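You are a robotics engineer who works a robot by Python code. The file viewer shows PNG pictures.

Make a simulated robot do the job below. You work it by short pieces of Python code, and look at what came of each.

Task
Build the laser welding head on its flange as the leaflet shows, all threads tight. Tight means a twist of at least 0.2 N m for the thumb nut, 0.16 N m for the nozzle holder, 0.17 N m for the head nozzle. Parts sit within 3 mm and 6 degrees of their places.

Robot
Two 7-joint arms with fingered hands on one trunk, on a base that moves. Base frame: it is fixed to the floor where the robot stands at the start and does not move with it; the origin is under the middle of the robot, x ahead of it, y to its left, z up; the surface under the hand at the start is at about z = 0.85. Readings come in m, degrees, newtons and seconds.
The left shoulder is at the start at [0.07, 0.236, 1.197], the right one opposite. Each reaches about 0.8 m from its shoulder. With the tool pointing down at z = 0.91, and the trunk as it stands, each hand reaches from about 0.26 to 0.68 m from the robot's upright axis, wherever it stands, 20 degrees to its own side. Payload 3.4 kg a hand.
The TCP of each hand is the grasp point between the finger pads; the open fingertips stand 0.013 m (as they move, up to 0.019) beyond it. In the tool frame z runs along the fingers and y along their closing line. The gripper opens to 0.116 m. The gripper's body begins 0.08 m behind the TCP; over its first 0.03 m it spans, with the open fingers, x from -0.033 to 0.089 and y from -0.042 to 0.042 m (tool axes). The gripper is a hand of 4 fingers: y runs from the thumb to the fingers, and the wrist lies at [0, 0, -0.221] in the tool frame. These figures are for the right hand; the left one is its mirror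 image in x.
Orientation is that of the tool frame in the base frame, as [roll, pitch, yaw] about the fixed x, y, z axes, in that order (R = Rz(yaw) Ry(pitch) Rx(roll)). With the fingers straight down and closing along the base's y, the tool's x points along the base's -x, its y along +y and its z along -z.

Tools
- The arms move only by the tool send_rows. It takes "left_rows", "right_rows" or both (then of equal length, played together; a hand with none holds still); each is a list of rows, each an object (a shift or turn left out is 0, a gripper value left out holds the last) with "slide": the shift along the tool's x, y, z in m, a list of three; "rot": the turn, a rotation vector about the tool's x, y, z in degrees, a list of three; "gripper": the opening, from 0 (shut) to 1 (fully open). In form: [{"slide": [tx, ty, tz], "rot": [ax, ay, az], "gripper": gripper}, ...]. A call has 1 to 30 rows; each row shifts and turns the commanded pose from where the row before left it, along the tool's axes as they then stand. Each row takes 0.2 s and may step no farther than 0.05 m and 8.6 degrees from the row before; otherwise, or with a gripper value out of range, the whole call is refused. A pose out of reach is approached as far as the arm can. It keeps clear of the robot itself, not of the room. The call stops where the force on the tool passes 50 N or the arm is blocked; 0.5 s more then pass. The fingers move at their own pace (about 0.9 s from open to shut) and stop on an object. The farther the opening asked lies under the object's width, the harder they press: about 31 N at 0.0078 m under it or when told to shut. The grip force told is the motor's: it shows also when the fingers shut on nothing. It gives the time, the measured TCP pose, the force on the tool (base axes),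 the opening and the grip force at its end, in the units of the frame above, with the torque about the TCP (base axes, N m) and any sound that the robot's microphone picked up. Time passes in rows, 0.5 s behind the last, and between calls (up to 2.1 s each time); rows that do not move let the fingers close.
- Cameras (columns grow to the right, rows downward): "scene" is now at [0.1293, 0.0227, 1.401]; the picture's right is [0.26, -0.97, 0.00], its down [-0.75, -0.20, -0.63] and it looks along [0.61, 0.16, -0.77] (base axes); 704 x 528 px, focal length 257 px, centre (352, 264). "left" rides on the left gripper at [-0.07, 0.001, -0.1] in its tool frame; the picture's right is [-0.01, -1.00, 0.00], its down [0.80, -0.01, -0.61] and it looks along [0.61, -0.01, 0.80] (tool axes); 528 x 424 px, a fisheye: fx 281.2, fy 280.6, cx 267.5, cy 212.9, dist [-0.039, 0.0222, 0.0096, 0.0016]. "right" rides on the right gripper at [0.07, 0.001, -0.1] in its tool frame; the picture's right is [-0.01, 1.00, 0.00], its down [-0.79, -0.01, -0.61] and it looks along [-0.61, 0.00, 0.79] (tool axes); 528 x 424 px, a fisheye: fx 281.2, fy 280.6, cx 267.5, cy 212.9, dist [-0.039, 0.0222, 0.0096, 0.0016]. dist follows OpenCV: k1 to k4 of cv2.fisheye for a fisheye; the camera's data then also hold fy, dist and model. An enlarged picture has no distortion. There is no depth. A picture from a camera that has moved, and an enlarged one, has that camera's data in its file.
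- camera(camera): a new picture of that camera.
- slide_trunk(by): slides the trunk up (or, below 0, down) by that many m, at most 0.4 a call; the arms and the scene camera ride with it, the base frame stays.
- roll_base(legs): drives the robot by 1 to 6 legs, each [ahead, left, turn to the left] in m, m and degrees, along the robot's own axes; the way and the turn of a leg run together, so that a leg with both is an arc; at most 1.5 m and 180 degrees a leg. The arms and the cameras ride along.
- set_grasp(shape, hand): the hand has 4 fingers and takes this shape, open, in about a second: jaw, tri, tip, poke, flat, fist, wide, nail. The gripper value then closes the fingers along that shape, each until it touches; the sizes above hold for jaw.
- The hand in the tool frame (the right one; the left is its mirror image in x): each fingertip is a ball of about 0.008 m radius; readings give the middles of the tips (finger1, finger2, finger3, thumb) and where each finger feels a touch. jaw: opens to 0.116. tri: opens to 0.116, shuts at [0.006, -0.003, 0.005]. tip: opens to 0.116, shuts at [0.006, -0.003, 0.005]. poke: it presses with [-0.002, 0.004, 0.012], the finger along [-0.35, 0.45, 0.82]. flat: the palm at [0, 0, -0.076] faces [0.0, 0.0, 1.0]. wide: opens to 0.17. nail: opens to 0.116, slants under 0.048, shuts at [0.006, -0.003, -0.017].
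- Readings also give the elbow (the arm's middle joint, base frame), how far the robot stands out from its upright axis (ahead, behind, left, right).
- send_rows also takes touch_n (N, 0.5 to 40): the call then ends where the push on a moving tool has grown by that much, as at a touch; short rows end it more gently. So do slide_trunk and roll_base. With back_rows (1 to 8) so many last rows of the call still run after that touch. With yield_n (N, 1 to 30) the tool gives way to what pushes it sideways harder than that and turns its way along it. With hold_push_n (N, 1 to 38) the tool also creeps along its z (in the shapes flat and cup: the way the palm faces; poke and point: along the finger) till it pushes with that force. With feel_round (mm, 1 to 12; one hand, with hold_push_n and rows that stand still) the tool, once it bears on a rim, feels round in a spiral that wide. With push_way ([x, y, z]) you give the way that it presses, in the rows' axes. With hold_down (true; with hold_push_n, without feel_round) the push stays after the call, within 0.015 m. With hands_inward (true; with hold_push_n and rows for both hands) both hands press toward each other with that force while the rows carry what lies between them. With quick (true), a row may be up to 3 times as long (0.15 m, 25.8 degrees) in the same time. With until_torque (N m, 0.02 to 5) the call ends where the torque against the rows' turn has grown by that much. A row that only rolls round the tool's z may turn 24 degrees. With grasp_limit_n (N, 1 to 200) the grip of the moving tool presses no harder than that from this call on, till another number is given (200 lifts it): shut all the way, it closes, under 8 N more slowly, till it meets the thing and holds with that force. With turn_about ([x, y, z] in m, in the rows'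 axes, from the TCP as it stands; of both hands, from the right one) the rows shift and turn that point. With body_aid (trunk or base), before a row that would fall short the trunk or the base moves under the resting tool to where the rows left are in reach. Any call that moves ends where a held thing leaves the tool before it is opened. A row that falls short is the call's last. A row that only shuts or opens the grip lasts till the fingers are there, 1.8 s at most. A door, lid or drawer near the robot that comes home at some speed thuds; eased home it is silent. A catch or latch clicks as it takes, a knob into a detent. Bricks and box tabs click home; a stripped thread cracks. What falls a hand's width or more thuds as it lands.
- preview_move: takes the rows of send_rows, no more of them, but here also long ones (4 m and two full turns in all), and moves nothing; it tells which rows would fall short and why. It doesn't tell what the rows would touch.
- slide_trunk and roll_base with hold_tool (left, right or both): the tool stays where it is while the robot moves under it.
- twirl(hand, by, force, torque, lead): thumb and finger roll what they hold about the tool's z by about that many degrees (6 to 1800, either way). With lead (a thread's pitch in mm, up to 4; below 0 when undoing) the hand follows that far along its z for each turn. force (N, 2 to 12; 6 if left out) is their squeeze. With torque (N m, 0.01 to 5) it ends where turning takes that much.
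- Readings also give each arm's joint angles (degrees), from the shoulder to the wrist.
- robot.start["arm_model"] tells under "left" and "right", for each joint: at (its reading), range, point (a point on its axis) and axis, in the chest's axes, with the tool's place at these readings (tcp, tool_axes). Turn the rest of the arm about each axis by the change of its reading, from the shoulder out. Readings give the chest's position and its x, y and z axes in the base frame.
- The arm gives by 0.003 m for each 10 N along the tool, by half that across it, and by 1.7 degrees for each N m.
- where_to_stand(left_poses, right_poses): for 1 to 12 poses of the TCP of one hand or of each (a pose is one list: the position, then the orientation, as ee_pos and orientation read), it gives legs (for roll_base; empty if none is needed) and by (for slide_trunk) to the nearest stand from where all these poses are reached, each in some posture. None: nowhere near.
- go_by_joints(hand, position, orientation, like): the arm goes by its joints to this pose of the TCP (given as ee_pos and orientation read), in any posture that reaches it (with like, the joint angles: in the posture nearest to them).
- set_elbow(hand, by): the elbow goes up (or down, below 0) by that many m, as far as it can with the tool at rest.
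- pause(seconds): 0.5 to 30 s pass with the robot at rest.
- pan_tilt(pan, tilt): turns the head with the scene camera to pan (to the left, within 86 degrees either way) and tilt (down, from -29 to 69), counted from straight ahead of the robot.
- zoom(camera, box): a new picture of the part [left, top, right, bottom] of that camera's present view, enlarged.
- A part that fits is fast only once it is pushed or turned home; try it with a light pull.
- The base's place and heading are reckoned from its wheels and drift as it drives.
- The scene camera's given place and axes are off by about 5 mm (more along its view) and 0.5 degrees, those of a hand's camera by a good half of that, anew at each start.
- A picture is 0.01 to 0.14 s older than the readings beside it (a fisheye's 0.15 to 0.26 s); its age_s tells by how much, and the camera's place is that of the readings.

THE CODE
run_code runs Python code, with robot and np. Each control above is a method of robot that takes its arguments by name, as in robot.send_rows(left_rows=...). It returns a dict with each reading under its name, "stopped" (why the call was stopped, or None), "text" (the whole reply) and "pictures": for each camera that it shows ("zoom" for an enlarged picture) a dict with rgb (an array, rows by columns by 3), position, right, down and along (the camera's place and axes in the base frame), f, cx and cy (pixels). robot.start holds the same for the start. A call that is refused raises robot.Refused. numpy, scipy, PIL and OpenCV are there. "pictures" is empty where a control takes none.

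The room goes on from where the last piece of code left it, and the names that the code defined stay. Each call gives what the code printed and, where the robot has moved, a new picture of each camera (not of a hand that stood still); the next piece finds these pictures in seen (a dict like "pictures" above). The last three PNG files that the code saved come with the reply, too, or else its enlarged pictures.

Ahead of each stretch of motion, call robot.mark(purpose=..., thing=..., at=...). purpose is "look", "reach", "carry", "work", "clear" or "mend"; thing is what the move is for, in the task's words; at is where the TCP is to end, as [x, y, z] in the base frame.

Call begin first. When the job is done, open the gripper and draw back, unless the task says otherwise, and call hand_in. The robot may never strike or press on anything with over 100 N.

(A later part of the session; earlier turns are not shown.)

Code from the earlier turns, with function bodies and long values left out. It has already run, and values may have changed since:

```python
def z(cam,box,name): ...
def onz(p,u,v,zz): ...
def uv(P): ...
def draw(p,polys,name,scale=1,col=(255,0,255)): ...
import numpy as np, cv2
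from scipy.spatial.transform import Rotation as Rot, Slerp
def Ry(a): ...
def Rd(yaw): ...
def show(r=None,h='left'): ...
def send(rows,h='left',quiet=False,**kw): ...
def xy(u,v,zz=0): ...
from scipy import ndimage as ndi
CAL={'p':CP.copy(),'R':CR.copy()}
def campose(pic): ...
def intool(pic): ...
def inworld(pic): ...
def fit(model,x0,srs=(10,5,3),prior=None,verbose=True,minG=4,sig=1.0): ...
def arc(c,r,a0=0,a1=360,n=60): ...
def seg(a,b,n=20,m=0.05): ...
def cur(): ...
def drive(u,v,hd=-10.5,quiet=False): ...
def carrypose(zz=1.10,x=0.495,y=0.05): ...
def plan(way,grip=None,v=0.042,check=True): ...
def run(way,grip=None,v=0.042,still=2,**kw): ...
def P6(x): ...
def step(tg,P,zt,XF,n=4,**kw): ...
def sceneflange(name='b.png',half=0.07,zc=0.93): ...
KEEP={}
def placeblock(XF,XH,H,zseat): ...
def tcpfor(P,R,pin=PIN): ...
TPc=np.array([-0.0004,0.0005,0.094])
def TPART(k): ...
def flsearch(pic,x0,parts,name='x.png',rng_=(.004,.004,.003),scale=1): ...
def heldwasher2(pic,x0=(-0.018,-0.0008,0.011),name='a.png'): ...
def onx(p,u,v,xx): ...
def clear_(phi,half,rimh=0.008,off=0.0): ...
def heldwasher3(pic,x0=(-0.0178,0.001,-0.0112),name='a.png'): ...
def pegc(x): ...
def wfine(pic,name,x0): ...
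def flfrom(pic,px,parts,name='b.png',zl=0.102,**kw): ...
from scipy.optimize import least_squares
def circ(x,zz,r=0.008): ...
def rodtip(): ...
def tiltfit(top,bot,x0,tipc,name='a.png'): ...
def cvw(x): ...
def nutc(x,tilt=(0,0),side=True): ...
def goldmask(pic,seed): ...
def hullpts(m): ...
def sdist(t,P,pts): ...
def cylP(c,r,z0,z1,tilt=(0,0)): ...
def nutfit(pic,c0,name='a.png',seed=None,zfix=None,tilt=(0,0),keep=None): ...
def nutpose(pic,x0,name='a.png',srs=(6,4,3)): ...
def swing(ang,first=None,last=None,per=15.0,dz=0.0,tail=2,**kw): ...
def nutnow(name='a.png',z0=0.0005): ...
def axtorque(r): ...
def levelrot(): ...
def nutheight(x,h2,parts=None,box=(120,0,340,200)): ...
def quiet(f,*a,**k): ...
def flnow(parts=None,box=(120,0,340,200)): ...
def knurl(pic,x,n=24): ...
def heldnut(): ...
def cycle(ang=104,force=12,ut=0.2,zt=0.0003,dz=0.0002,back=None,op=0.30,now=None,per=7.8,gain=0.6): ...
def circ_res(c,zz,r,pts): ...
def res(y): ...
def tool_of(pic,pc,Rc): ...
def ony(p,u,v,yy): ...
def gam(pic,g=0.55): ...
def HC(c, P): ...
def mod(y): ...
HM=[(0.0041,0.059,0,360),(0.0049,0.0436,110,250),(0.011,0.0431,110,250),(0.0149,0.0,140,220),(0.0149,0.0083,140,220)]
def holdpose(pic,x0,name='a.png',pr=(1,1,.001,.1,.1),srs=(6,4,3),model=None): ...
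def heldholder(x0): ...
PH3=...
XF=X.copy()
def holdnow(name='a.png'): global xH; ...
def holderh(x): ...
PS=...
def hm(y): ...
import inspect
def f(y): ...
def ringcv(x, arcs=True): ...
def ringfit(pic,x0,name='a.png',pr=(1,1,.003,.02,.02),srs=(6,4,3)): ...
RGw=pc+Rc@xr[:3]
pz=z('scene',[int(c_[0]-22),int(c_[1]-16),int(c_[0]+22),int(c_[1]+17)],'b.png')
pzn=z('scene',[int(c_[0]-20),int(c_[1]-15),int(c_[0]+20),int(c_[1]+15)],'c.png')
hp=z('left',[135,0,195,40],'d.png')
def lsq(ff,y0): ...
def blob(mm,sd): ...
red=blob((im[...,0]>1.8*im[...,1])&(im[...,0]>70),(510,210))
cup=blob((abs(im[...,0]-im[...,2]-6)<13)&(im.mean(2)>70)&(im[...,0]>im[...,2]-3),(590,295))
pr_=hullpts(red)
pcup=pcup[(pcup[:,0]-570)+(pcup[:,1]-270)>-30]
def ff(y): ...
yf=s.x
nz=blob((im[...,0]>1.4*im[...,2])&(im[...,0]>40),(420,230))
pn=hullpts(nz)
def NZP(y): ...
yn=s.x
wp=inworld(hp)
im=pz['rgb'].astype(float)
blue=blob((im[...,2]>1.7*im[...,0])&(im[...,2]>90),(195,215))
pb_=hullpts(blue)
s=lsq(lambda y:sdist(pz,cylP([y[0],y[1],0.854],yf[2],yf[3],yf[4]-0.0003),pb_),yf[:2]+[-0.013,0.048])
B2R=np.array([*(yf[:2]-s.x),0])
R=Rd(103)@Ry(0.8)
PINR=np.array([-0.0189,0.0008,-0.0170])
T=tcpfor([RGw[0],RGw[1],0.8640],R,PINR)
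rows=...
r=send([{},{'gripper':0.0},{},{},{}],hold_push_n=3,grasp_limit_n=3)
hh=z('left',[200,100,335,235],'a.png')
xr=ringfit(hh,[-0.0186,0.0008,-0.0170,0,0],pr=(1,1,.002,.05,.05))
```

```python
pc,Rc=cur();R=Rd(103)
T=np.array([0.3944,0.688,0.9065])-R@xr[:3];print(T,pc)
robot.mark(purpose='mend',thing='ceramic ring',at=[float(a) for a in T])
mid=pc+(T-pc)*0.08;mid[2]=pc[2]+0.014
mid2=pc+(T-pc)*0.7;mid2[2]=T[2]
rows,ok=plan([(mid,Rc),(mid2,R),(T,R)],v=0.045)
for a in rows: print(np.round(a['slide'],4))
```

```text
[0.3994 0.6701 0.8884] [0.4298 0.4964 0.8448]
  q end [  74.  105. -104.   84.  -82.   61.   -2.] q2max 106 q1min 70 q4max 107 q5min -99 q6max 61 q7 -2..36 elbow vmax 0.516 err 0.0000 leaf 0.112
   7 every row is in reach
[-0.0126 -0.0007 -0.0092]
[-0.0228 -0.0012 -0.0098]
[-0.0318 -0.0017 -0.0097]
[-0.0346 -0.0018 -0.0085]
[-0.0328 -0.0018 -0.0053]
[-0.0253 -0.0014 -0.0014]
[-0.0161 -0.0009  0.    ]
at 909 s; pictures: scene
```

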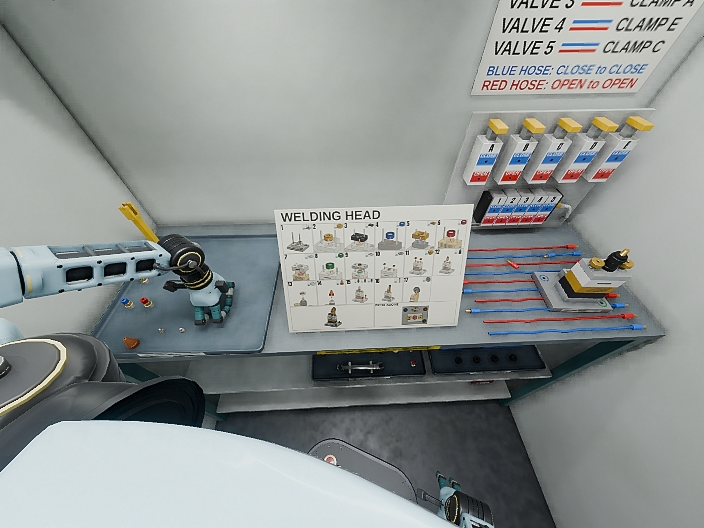

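```python
rows[0]['slide'][2]+=0.002;rows[1]['slide'][2]+=0.002
r=send([{'slide':[0,0,-0.004]}]+rows+[{}])
print(r['left_fingertips'])
hh=z('left',[190,20,345,225],'a.png')
```

```text
t 911.3 stop None | p [0.3993 0.672  0.8883] yaw 103.30 z [ 0.0025 -0.003  -1.    ] F [0.6, 0.4, 0.9] T [0.02, -0.04, 0.01] gap 0.013 gf 2.6
   q [69.8, 104.8, -101.3, 83.2, -80.0, 60.0, -2.1] elb [0.1493, 0.5732, 1.2571] base [0.0372, 0.0743, -9.5] chest z 1.2488
   > left_touch: [[-0.0198, 0.0126, -0.016], -, -, [-0.0183, -0.0108, -0.0171]]
   > left joints allow a turn about the tool's z of: [170.0, -170.0]
[[-0.0193, 0.019, -0.0171], [0.0188, 0.0067, -0.0185], [0.0193, -0.0067, -0.0188], [-0.0191, -0.0168, -0.0176]]
at 911 s; pictures: scene, left, a.png
```

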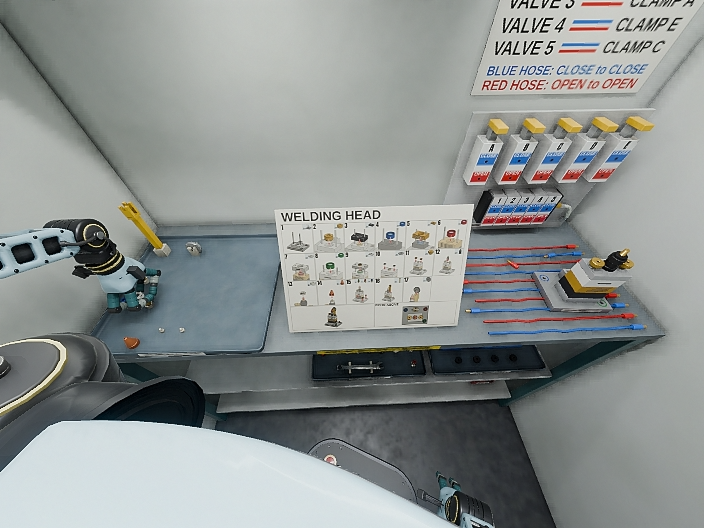

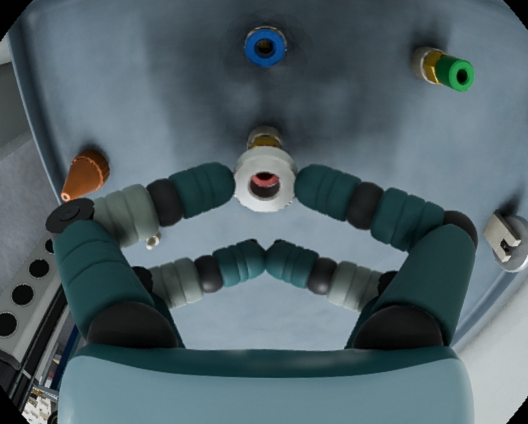

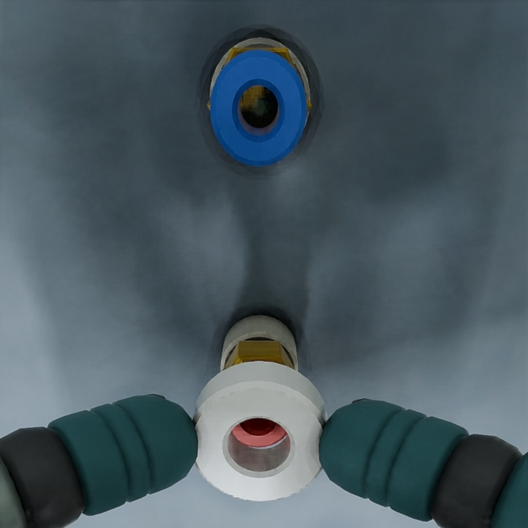

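```python
h1=z('left',[200,100,335,235],'b.png');xr=ringfit(h1,xr,'b.png',pr=(1,1,.002,.1,.1))
hb=z('left',[235,15,295,75],'c.png');tb=intool(hb);pc,Rc=campose(hb)
imb=hb['rgb'].astype(float);bl=blob((imb[...,2]>1.7*imb[...,0])&(imb[...,2]>60),(264,400));pb_=hullpts(bl)
s=lsq(lambda y:sdist(tb,cylP(y,0.007,0.0005,0.012),pb_),[-0.069,0.001,0.0]);xb=s.x;print('blue top',xb,s.cost,'world',pc+Rc@xb)
xred=xb+Rc.T@B2R;print('red top',xred)
t1=intool(h1);draw(t1,[arc(xred,0.007),arc(xred,0.003),arc(xred+[0,0,0.034],0.009),arc(xred+[0,0,0.022],0.009)],'a.png')
```

```text
fit [-0.0185  0.0014 -0.0177  0.0269 -0.0175] n 133 of 130 inl 0.78 med 0.25 px
ring top [-18.54   1.42 -17.7 ] tilt deg [ 1.5408 -1.0035]
blue top [-0.0645  0.0018 -0.0011] 6.63788267938983 world [0.3829 0.7328 0.8883]
red top [-0.0142  0.0012 -0.0009]
at 911 s; pictures: b.png, c.png, a.png
```

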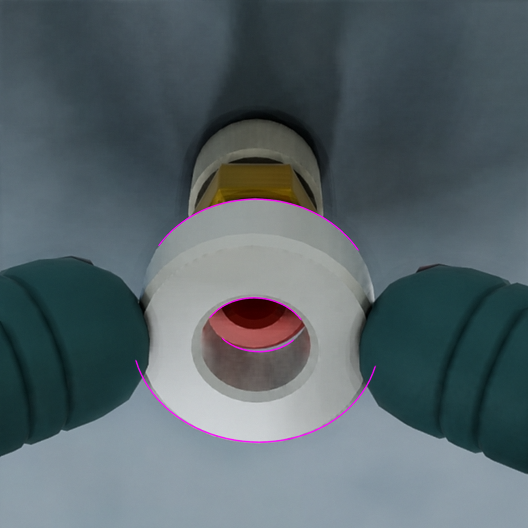

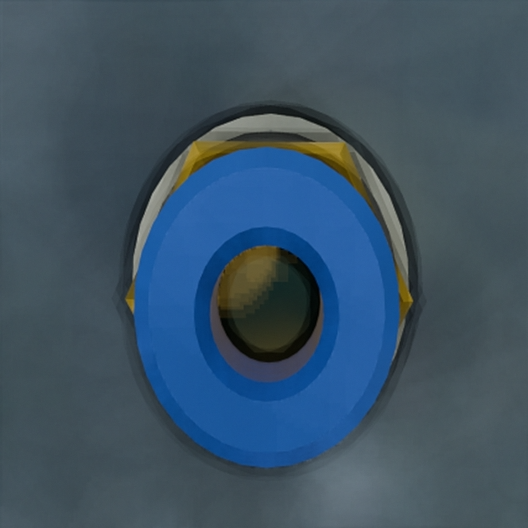

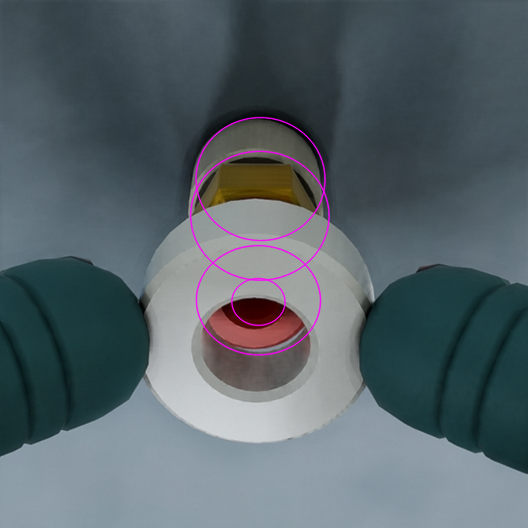

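```python
rows=[{'slide':[0.0036,0.0003,0.003]},{'slide':[0,0,0.0035]},{'slide':[0,0,0.002]}]+[{'slide':[0,0,0.0014]}]*4+[{},{}]
r=send(rows,touch_n=10)
print(r['left_fingertips'])
h1=z('left',[200,110,335,245],'a.png');xr=ringfit(h1,[-0.0185,0.0012,-0.021,0,0],'a.png',pr=(1,1,.004,.1,.1))
```

```text
t 913.3 stop None | p [0.4012 0.6644 0.8757] yaw 103.40 z [ 0.0034  0.0008 -1.    ] F [0.2, 0.2, 3.8] T [0.06, 0.04, 0.0] gap 0.0131 gf 3.8
   q [68.8, 103.5, -102.8, 83.3, -79.9, 57.4, -0.9] elb [0.1558, 0.5744, 1.2581] base [0.0372, 0.0743, -9.5] chest z 1.2489
   > left_mean force: [0.01, 0.46, 3.44]
   > left_touch: [[-0.0194, 0.0121, -0.018], -, -, [-0.0183, -0.0116, -0.0181]]
   > right_mean force: [0.36, 0.05, 0.31]
   > left joints allow a turn about the tool's z of: [170.0, -170.0]
[[-0.019, 0.0181, -0.0182], [0.0188, 0.0067, -0.0185], [0.0193, -0.0067, -0.0188], [-0.0191, -0.0168, -0.0176]]
fit [-0.0188  0.0013 -0.0222  0.0039 -0.104 ] n 135 of 130 inl 0.78 med 0.31 px
ring top [-18.85   1.26 -22.23] tilt deg [ 0.221  -5.9567]
at 913 s; pictures: scene, left, a.png
```

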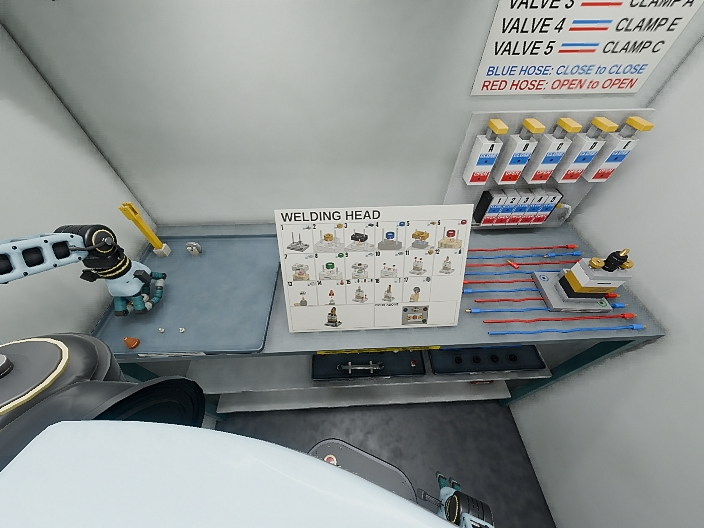

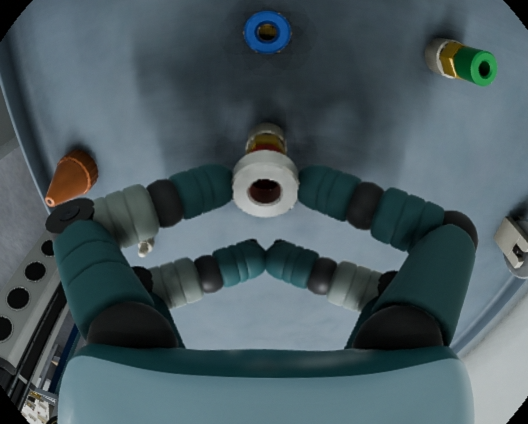

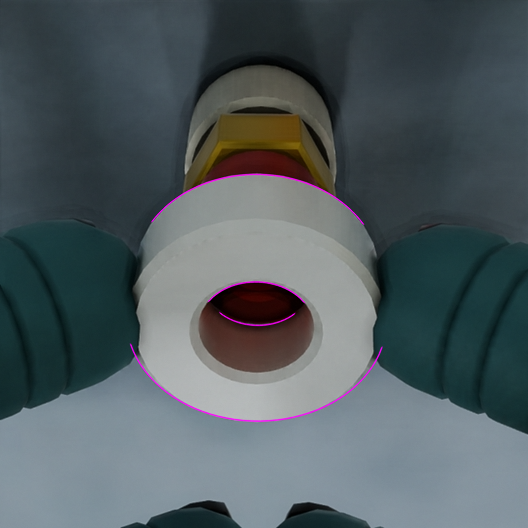

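```python
robot.mark(purpose='carry',thing='ceramic ring',at=[0.663,-0.410,1.04])
r=send([{'slide':[0,0,-0.001],'gripper':0.0},{'slide':[0,0,-0.004]},{'slide':[0,0,-0.008]}],grasp_limit_n=7,quiet=True)
r=run([(xy(0.55,0.47,0.895),Rd(103)),(xy(0.535,0.36,0.915),Rd(103))],v=0.03)
print(r['left_fingertips'])
h1=z('left',[200,110,335,245],'a.png');xr=ringfit(h1,xr,'a.png',pr=(1,1,.004,.1,.1))
```

```text
q end [ 71. 103. -95. 117. -97.  68.  37.] q2max 107 q1min 70 q4max 117 q5min -97 q6max 68 q7 0..37 elbow vmax 0.517 err 0.0000 leaf 0.114
   9 every row is in reach
t 916.8 stop None | p [0.4236 0.4855 0.916 ] yaw 102.90 z [-0.0068 -0.0016 -1.    ] F [-1.0, 0.1, -0.1] T [-0.02, 0.0, 0.05] gap 0.0123 gf 7.2
   q [70.5, 103.4, -93.8, 116.7, -96.2, 67.9, 36.6] elb [0.1546, 0.5729, 1.2564] base [0.0373, 0.0743, -9.5] chest z 1.2475
   > left_mean force: [-0.62, 0.06, 0.0]
   > left_touch: [[-0.0192, 0.012, -0.018], -, -, [-0.0181, -0.0109, -0.0178]]
   > right_mean force: [0.13, -0.05, 0.04]
   > left joints allow a turn about the tool's z of: [200.0, -130.0]
   cam-pose [0.4242 0.4836 0.9167] yaw 102.85 z [-0.0071 -0.0024 -1.    ]
[[-0.0184, 0.0179, -0.0185], [0.0189, 0.0063, -0.0172], [0.0185, -0.0056, -0.0175], [-0.0187, -0.0169, -0.0184]]
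fit [-0.0187  0.0013 -0.0215  0.028  -0.0967] n 132 of 130 inl 0.92 med 0.23 px
ring top [-18.74   1.29 -21.53] tilt deg [ 1.6044 -5.5417]
at 917 s; pictures: scene, left, a.png
```

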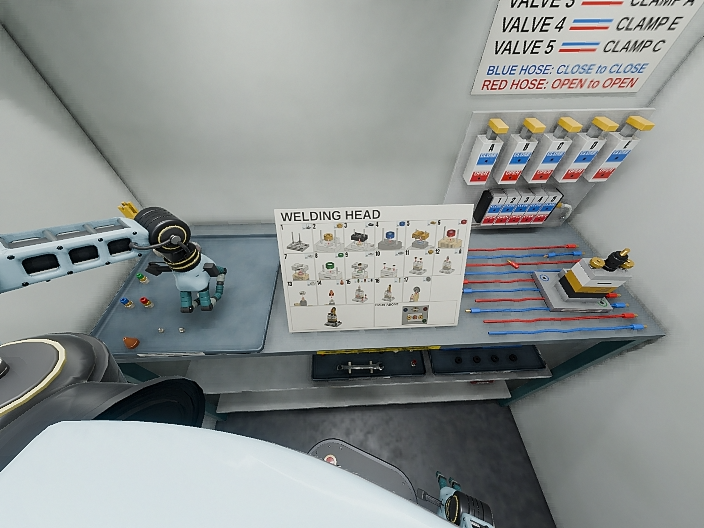

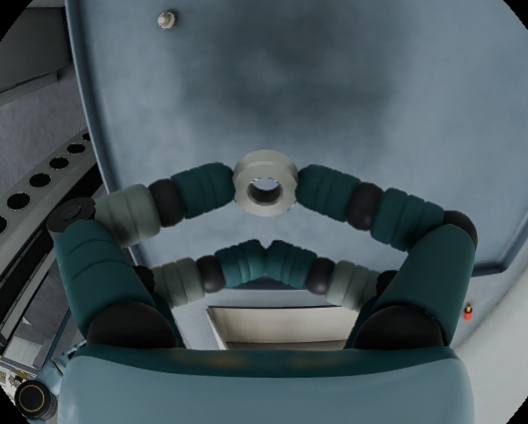

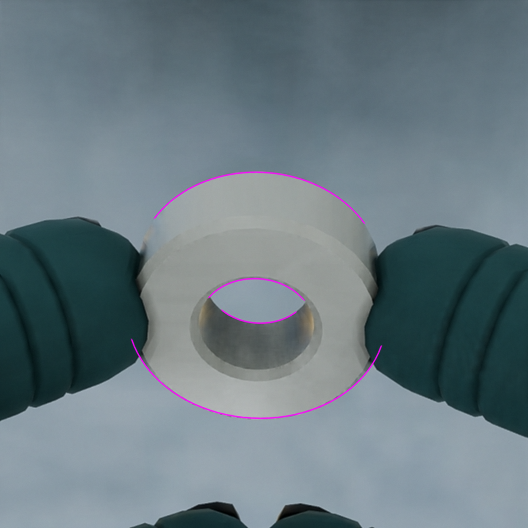

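```python
z0=xr[2]
r=run([(xy(0.52,0.30,1.03),Rd(103)),(xy(0.51,0.27,1.09),Rd(103))],v=0.035,still=0)
h1=z('left',[200,110,335,245],'a.png');xr=ringfit(h1,xr,'a.png',pr=(1,1,.004,.1,.1))
if not r['stopped'] and abs(xr[2]-z0)<0.0002:
    rows,ok=plan([(carrypose(1.12,0.48,0.05),Rd(103))])
```

```text
q end [ 85.  98. -72. 129. -81. 100.  55.] q2max 105 q1min 71 q4max 129 q5min -96 q6max 100 q7 37..55 elbow vmax 0.514 err 0.0000 leaf 0.068
   8 every row is in reach
t 918.9 stop None | p [0.4208 0.3958 1.0879] yaw 102.90 z [ 0.0004 -0.0017 -1.    ] F [0.2, 0.4, 0.5] T [-0.02, -0.01, 0.01] gap 0.0121 gf 6.9
   q [82.9, 98.9, -70.6, 129.8, -81.2, 98.6, 54.0] elb [0.1784, 0.573, 1.2622] base [0.0372, 0.0743, -9.5] chest z 1.248
   > left_touch: [[-0.0189, 0.0116, -0.0176], -, -, [-0.0182, -0.0115, -0.0185]]
   > left joints allow a turn about the tool's z of: [220.0, -110.0]
   cam-pose [0.4235 0.3965 1.0876] yaw 102.86 z [ 0.0013 -0.0004 -1.    ]
fit [-0.0186  0.0009 -0.0209 -0.0156 -0.0812] n 134 of 130 inl 0.80 med 0.35 px
ring top [-18.58   0.91 -20.95] tilt deg [-0.8948 -4.6529]
at 919 s; pictures: scene, left, a.png
```

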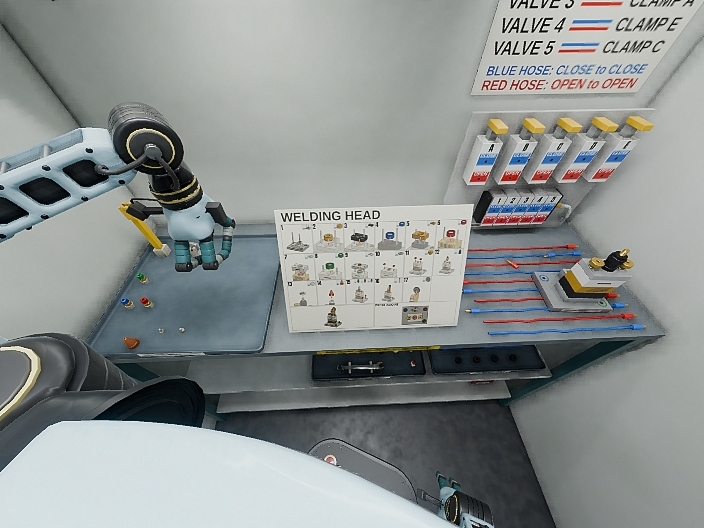

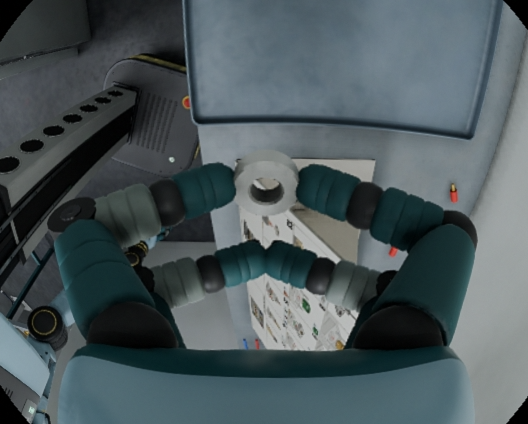

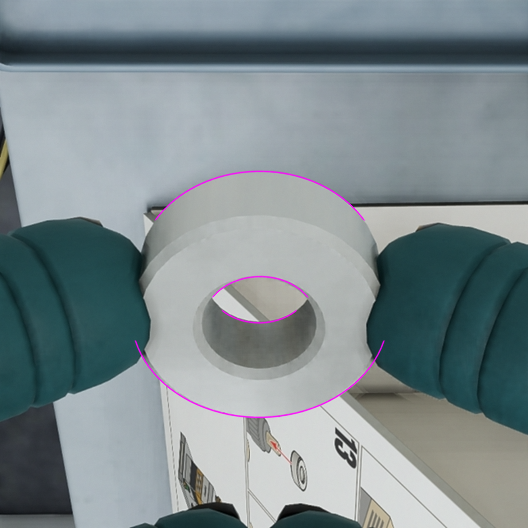

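```python
def ringcv(x,arcs=True):
    Rw=Rot.from_rotvec([x[3],x[4],0]).as_matrix()
    L=[arc([0,0,0.0005],0.012,-52,52,40),arc([0,0,0.0075],0.012,130,230,40),arc([0,0,0.0005],0.0053,130,230,30),arc([0,0,0.0075],0.0053,-45,45,20)]
    return [P_@Rw.T+x[:3] for P_ in L]
def ringnow(name='a.png'):
    global xr
    h_=z('left',[200,110,335,245],name);t=intool(h_)
    x=fit(lambda x:[(t,P_) for P_ in ringcv(x)],xr,srs=(6,4,3),minG=0.7,prior=[1,1,.01,.005,.2],verbose=False);draw(t,ringcv(x),name,1)
    # depth from the sight line, taking the pinch line's x as fixed
    mid=x[:3]+Rot.from_rotvec([x[3],x[4],0]).as_matrix()@[0,0,0.004];o=CAL['p'];zm=o[2]+(mid[2]-o[2])*(-0.019-o[0])/(mid[0]-o[0])
    print('ring top',np.round(x[:3]*1000,2),'tilt',np.round(np.degrees(x[3:5]),1),'mid z on line %.2f'%(zm*1000));xr=x;return h_
xr[3]=0;KEEP['ring1']=ringnow()
```

```text
ring top [-18.55   0.9  -20.9 ] tilt [-1.3 -4.5] mid z on line -17.13
at 919 s; pictures: a.png
```

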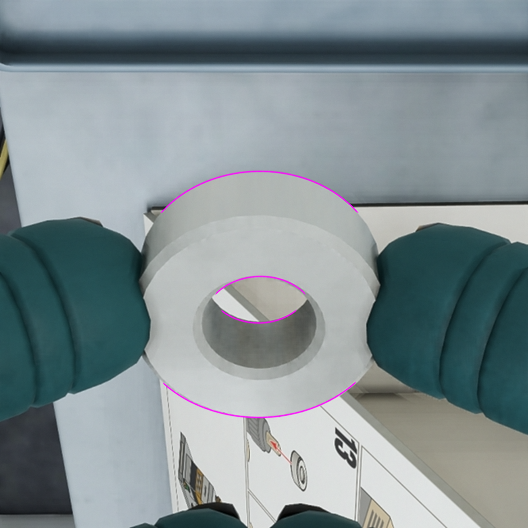

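```python
r=run([(carrypose(1.12,0.48,0.05),Rd(103))],v=0.04,still=0)
KEEP['ring2']=ringnow();print(r['left_fingertips'])
```

```text
q end [ 95.  21. -80.  86. -85. 102.  89.] q2max 96 q1min 83 q4max 130 q5min -85 q6max 104 q7 57..90 elbow vmax 0.499 err 0.0000 leaf 0.062
   12 every row is in reach
t 922.5 stop None | p [0.5138 0.0434 1.1228] yaw 102.90 z [-0.0013 -0.0021 -1.    ] F [-0.1, 0.4, -0.8] T [-0.01, -0.01, -0.01] gap 0.0121 gf 6.7
   q [96.0, 21.7, -80.9, 88.3, -84.7, 101.3, 89.9] elb [0.4146, 0.3287, 1.282] base [0.0373, 0.0743, -9.5] chest z 1.25
   > left_touch: [[-0.0187, 0.0114, -0.0175], -, -, [-0.0176, -0.011, -0.0182]]
   > left joints allow a turn about the tool's z of: [260.0, -80.0]
   cam-pose [0.5147 0.0447 1.1231] yaw 102.89 z [-0.0008 -0.0011 -1.    ]
ring top [-18.75   0.9  -21.42] tilt [ 0.3 -5.9] mid z on line -17.18
[[-0.0184, 0.0179, -0.0185], [0.0189, 0.0063, -0.0172], [0.0185, -0.0056, -0.0175], [-0.0187, -0.0169, -0.0184]]
at 923 s; pictures: scene, left, a.png
```

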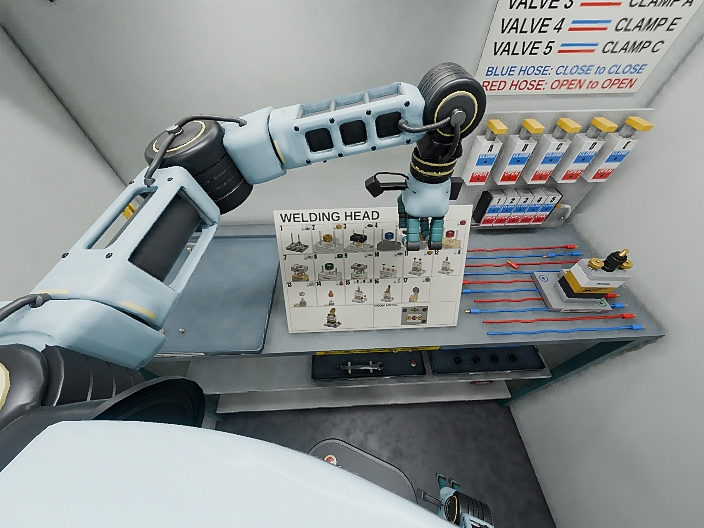

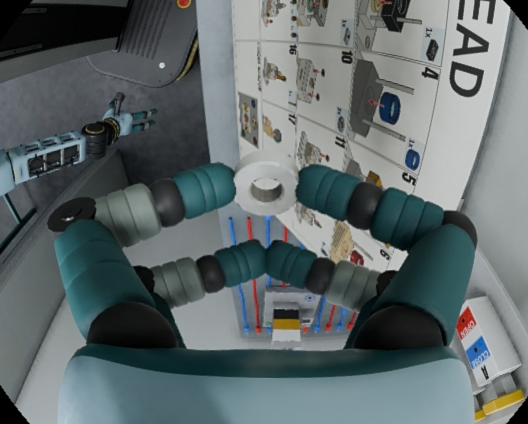

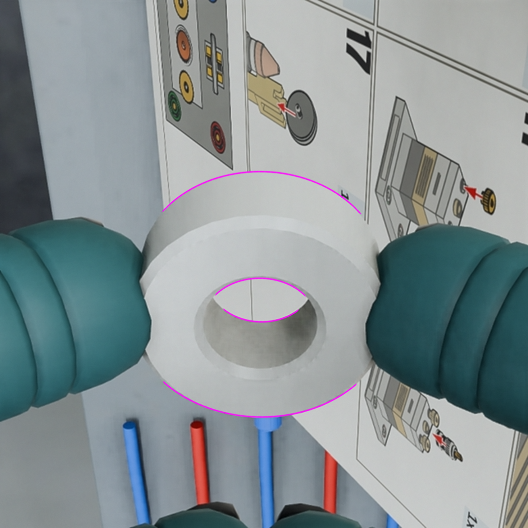

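```python
r=drive(0.06,-0.365)
ringnow()
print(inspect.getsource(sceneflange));print(PS,PH3,XF)
```

```text
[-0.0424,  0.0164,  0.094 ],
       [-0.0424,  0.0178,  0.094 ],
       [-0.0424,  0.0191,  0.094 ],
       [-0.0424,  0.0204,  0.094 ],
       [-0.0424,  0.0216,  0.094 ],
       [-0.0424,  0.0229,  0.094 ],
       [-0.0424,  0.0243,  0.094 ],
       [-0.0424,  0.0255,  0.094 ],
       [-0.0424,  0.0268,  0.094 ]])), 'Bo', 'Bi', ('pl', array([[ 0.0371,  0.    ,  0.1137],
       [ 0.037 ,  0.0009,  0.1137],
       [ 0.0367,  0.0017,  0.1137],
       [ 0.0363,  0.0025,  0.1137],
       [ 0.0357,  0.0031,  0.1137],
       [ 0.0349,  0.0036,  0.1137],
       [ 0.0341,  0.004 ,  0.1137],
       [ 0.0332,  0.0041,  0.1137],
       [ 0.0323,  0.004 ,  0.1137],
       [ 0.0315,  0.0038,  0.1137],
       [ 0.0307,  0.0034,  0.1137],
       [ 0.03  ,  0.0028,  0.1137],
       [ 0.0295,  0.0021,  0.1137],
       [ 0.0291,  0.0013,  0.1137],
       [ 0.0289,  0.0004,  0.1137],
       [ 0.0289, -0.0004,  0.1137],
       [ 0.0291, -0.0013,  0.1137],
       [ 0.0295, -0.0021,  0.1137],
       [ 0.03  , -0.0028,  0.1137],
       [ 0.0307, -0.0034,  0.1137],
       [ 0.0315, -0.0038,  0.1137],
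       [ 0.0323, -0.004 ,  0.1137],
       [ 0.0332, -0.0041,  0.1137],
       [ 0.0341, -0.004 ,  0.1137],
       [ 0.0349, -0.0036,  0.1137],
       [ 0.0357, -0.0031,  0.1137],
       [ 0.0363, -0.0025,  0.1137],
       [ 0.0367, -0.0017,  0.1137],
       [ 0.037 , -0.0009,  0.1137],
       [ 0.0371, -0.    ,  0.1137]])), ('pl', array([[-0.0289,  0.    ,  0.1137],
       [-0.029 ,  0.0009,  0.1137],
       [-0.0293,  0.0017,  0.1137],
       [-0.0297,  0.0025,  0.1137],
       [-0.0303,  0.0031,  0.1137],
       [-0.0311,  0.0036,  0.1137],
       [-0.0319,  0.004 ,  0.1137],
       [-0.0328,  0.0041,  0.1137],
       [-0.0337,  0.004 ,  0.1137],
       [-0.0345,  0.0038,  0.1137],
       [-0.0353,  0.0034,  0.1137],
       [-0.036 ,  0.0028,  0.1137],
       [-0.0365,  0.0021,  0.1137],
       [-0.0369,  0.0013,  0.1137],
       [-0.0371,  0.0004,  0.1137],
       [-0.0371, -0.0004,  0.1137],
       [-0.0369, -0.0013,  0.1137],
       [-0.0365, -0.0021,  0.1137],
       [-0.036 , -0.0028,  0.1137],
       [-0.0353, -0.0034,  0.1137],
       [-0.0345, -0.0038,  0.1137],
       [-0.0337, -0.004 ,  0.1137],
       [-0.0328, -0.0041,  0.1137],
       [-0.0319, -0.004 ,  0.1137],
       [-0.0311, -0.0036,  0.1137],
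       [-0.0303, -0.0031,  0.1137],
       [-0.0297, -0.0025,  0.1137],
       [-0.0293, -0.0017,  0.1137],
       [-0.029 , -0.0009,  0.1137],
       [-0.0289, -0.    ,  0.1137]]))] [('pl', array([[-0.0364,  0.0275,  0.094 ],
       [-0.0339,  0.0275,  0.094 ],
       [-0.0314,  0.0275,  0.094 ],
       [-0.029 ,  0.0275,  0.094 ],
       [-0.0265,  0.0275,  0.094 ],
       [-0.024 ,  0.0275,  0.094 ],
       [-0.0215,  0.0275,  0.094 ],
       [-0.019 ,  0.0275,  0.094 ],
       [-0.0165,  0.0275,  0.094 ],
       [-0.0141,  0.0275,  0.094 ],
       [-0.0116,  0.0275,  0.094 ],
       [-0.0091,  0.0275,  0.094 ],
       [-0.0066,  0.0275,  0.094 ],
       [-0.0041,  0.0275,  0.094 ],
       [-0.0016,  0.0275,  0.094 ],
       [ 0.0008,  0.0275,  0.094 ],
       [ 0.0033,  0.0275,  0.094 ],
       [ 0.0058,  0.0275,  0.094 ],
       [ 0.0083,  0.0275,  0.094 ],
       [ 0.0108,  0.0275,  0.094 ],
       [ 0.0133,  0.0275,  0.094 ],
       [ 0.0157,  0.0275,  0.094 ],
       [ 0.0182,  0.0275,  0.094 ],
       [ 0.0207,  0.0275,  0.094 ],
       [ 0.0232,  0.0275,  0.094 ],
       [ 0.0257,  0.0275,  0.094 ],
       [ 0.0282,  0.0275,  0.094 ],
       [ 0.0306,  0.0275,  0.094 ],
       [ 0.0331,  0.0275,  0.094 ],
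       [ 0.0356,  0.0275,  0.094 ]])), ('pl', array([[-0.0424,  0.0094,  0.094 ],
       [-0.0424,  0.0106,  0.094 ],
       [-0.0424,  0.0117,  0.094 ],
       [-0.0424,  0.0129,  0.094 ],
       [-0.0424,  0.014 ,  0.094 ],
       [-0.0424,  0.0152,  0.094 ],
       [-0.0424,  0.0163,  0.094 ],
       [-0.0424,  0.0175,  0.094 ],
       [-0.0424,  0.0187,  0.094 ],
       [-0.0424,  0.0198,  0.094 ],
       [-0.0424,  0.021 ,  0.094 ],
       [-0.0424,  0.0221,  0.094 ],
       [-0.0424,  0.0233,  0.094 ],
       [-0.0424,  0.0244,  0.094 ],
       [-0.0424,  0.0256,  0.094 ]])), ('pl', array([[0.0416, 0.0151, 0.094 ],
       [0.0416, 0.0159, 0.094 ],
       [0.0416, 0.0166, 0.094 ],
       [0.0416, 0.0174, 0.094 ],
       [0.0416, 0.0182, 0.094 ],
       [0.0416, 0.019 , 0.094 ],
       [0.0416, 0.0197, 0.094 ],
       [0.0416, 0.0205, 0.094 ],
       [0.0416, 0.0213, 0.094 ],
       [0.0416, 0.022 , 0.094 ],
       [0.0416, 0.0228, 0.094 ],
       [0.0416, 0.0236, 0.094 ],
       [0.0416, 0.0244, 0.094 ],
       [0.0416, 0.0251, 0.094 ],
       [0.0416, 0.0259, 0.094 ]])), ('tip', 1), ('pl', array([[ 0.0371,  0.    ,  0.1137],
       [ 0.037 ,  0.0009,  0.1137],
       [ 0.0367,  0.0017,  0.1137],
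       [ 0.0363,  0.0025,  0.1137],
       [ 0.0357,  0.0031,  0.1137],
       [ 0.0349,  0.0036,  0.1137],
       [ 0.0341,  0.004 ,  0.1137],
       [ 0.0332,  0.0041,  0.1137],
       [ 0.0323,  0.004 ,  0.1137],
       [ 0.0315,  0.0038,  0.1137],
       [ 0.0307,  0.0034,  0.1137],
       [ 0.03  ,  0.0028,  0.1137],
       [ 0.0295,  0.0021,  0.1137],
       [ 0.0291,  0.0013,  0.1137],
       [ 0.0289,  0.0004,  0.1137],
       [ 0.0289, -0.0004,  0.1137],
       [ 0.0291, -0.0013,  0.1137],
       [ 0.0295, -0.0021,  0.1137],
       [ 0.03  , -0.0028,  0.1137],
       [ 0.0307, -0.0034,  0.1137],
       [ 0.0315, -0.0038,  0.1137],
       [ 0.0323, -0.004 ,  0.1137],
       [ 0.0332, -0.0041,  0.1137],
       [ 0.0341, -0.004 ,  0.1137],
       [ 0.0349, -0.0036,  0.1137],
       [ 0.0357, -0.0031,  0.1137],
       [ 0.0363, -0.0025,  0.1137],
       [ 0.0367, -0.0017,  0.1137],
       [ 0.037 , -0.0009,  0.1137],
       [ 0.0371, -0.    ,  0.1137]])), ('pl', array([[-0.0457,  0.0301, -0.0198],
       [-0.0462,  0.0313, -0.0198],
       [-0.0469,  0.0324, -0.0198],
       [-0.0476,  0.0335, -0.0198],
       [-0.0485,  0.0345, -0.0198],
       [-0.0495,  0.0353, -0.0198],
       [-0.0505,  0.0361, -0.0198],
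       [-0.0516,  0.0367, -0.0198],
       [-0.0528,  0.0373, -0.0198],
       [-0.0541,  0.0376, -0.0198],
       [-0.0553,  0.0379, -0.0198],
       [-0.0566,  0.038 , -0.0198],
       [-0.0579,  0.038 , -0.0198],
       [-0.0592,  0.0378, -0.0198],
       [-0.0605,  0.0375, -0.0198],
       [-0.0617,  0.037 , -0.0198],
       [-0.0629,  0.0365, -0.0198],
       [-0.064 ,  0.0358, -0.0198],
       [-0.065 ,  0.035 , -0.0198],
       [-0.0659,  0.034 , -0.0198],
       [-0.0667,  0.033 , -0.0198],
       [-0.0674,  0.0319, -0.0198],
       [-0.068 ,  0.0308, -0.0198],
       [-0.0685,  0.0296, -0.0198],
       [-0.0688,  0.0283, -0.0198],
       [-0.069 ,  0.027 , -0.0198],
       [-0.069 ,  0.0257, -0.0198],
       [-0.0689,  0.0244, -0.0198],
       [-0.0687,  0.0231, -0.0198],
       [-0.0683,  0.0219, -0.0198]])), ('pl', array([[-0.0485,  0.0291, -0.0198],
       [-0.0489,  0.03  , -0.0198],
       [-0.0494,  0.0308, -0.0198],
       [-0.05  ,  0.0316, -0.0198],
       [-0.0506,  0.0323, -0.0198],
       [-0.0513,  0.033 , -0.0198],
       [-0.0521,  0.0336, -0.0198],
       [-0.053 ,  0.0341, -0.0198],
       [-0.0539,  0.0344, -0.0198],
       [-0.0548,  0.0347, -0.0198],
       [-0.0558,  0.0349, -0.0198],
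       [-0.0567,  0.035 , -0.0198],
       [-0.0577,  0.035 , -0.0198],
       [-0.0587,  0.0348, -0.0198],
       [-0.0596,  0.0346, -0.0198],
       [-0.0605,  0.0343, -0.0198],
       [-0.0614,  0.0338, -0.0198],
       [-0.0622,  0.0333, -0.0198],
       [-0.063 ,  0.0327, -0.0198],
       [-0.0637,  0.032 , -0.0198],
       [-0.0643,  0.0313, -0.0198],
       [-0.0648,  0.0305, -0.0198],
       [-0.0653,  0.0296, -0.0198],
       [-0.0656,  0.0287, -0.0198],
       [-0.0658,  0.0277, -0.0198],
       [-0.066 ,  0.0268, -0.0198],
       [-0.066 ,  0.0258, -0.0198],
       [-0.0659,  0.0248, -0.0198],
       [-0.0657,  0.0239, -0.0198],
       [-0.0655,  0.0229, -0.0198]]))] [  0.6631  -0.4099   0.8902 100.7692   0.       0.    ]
at 925 s; pictures: scene, right, left, a.png
```

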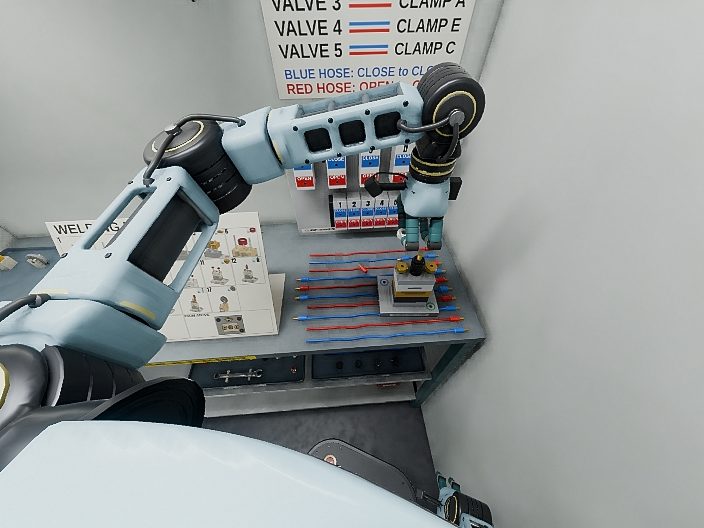

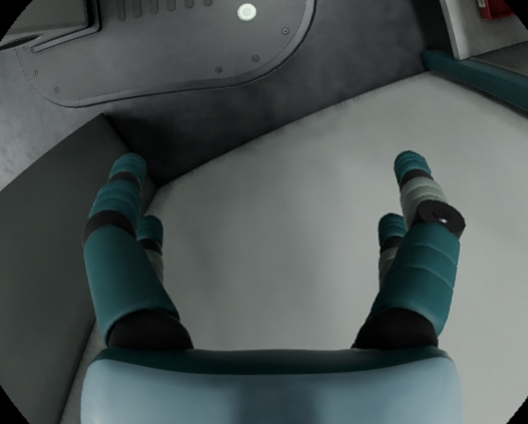

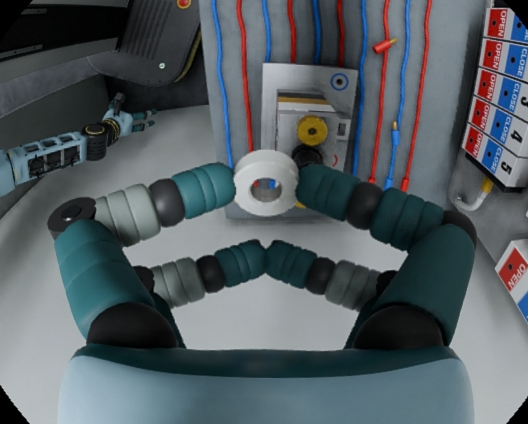

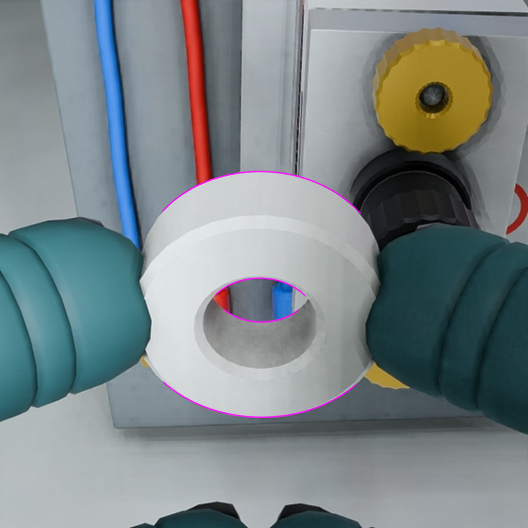

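```python
print(np.round(xr[:3]*1000,2),np.degrees(xr[3:]));show()
hf=z('left',[245,50,375,180],'a.png')
NL=('pl',arc([0.033,0,0.1137],0.0041,n=30))
PH5=['Bo','Bi',NL,('pl',seg([0.0416,-0.025,0.094],[0.0416,0.025,0.094])),('pl',seg([0.04,0.0275,0.094],[0.0,0.0275,0.094])),('pl',seg([0.04,-0.0265,0.094],[0.0,-0.0265,0.094])),('pl',seg([0.075,-0.07,-0.0198],[0.075,0.04,-0.0198]))]
X1=flsearch(hf,XF,PH5,'a.png',rng_=(.008,.008,.003));print(X1)
```

```text
[-18.8    0.91 -21.51] [ 0.2908 -5.8614]
t 925.0 stop None | p [ 0.618  -0.3825  1.1236] yaw 101.20 z [-0.0017 -0.0003 -1.    ] F [0.4, -0.1, -1.1] T [0.04, 0.0, 0.03] gap 0.0121 gf 7.4
   q [96.0, 22.0, -80.8, 88.7, -84.6, 101.3, 90.0] elb [0.5292, -0.0936, 1.282] base [0.1455, -0.3304, -11.1] chest z 1.2501
   > left_touch: [[-0.0197, 0.0115, -0.0179], -, -, [-0.0177, -0.011, -0.0177]]
fit [  0.6587  -0.4081   0.8964 100.3695] n 128 of 190 inl 0.74 med 0.37 px
[  0.6587  -0.4081   0.8964 100.3695   0.       0.    ]
at 925 s; pictures: a.png
```

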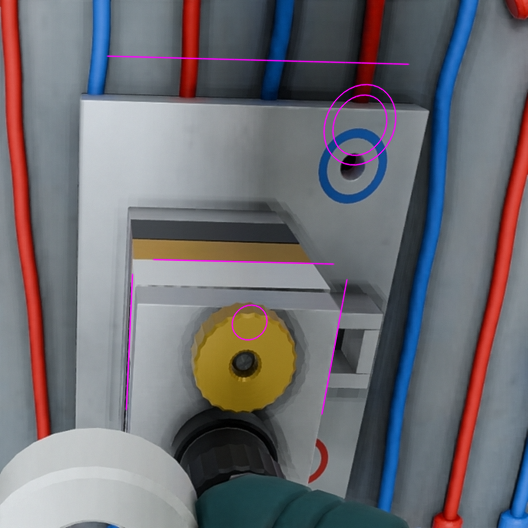

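```python
print(HM)
Rw=Rot.from_rotvec([0,xr[4],0]).as_matrix();R=Rd(101)@Rw.T
stud=np.array([0.6615,-0.412,0.8897+0.1543])
bot=xr[:3]+Rw@[0,0,0.008]
T=stud+[0,0,0.018]-R@bot
robot.mark(purpose='carry',thing='ceramic ring',at=[float(a) for a in T-[0,0,0.0337]])
r=run([(T+[-0.008,0.005,0.03],R),(T,R)],v=0.02)
ringnow('b.png')
hs=z('left',[200,65,335,200],'a.png')
```

```text
[(0.0041, 0.059, 0, 360), (0.0049, 0.0436, 110, 250), (0.011, 0.0431, 110, 250), (0.0149, 0.0, 140, 220), (0.0149, 0.0083, 140, 220)]
  q end [ 89.  14. -84.  74. -92.  89.  82.] q2max 22 q1min 89 q4max 88 q5min -92 q6max 101 q7 82..90 elbow vmax -0.232 err 0.0000 leaf 0.254
   8 every row is in reach
t 927.1 stop None | p [ 0.6666 -0.4289  1.0523] yaw 101.00 z [ 0.0186 -0.1046 -0.9943] F [-0.1, 0.4, -0.5] T [0.0, -0.04, 0.01] gap 0.0121 gf 7.3
   q [89.0, 13.9, -84.2, 73.7, -91.8, 89.0, 81.8] elb [0.5345, -0.1305, 1.248] base [0.1455, -0.3303, -11.1] chest z 1.2498
   > left_mean force: [0.24, -0.31, -0.08]
   > left_touch: [[-0.0186, 0.0126, -0.0181], -, -, [-0.0183, -0.0106, -0.0176]]
   > right_mean force: [0.39, -0.29, 0.0]
   > left joints allow a turn about the tool's z of: [250.0, -90.0]
   cam-pose [ 0.6668 -0.43    1.0524] yaw 101.07 z [ 0.0223 -0.102  -0.9945]
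ring top [-18.65   0.91 -21.23] tilt [-0. -6.] mid z on line -17.13
at 927 s; pictures: scene, left, b.png, a.png
```

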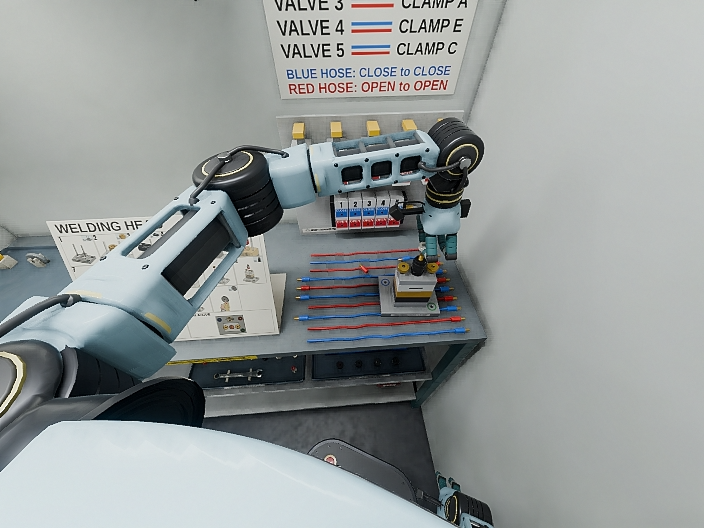

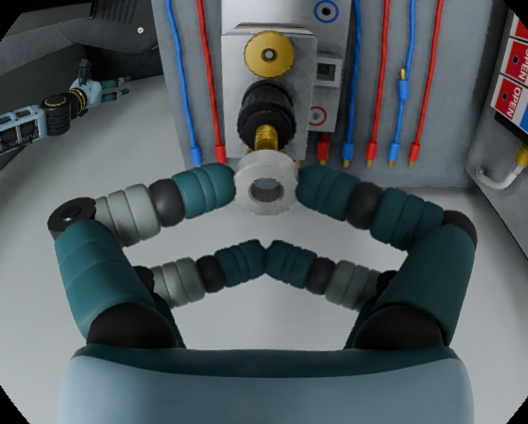

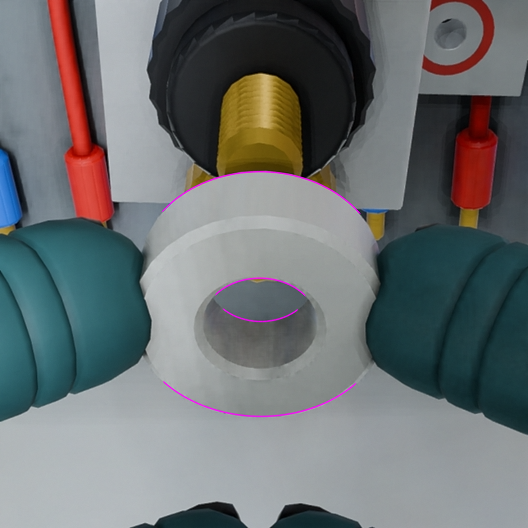

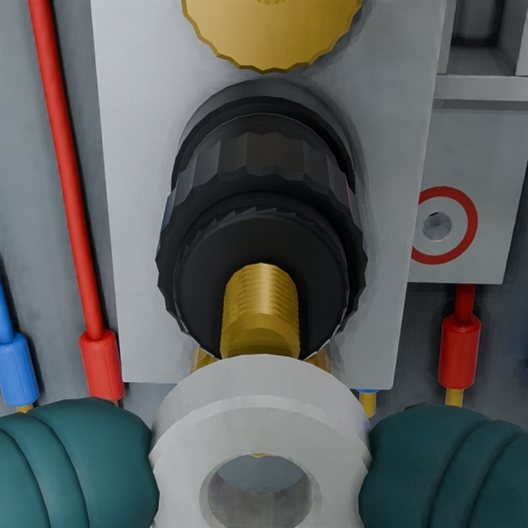

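```python
hf=z('left',[200,0,360,160],'a.png')
STUD=[('pl',arc([TPc[0],TPc[1],0.1543],0.0041,-60,60,20)),('pl',arc([TPc[0],TPc[1],0.1389],0.0049,-60,60,20))]
PH5=['Bo','Bi',NL,('pl',seg([0.04,0.0275,0.094],[-0.035,0.0275,0.094])),('pl',seg([0.04,-0.0265,0.094],[-0.035,-0.0265,0.094])),('pl',seg([0.0416,-0.025,0.094],[0.0416,0.025,0.094]))]+STUD
X1=flsearch(hf,XF,PH5,'a.png',rng_=(.008,.008,.002));print(X1)
def ringrep(X,pic):
    pc,Rc=campose(pic);c_,R_=P6(X);Rw=Rot.from_rotvec([xr[3],xr[4],0]).as_matrix()
    P_=R_.T@(pc+Rc@(xr[:3]+Rw@[0,0,0.008])-c_);ax=R_.T@Rc@Rw[:,2];print('ring bottom in flange frame',np.round(P_*1000,2),'axis',ax);return P_
P=ringrep(X1,hf)
```

```text
fit [ 0.6627 -0.4108  0.8878 99.8336] n 206 of 210 inl 0.84 med 0.22 px
[ 0.6627 -0.4108  0.8878 99.8336  0.      0.    ]
ring bottom in flange frame [  1.12   0.64 175.74] axis [ 0.001 -0.002 -1.   ]
at 927 s; pictures: a.png
```

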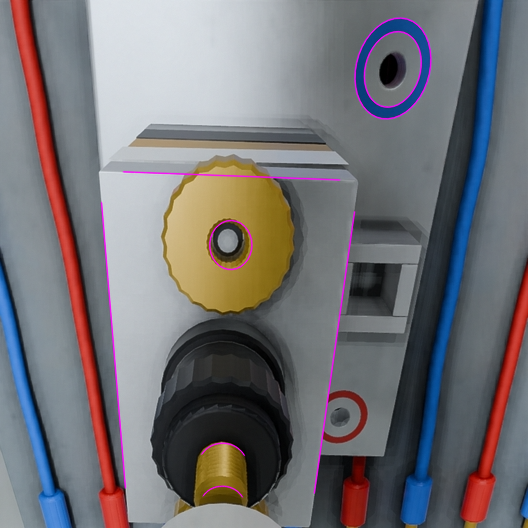

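```python
XF=X1.copy();tg=[TPc[0],TPc[1]+0.0003]
r=step([P[0]+(tg[0]-P[0])*0.8,P[1]+(tg[1]-P[1])*0.8],P,0.1543+0.004,XF,n=4)
ringnow('b.png')
hf=z('left',[200,10,360,170],'a.png')
PH6=PH5[:-2]+[('pl',arc([TPc[0],TPc[1],0.1389],0.0049,-50,50,20))]
X1=flsearch(hf,XF,PH6,'a.png',rng_=(.003,.003,.001));P=ringrep(X1,hf)
```

```text
ring top [-18.72   0.9  -21.38] tilt [-0.  -6.1] mid z on line -17.15
fit [ 0.6626 -0.4109  0.8881 99.9394] n 156 of 190 inl 0.81 med 0.22 px
ring bottom in flange frame [  0.72   0.43 156.64] axis [ 0.0025 -0.0016 -1.    ]
at 928 s; pictures: scene, left, b.png, a.png
```

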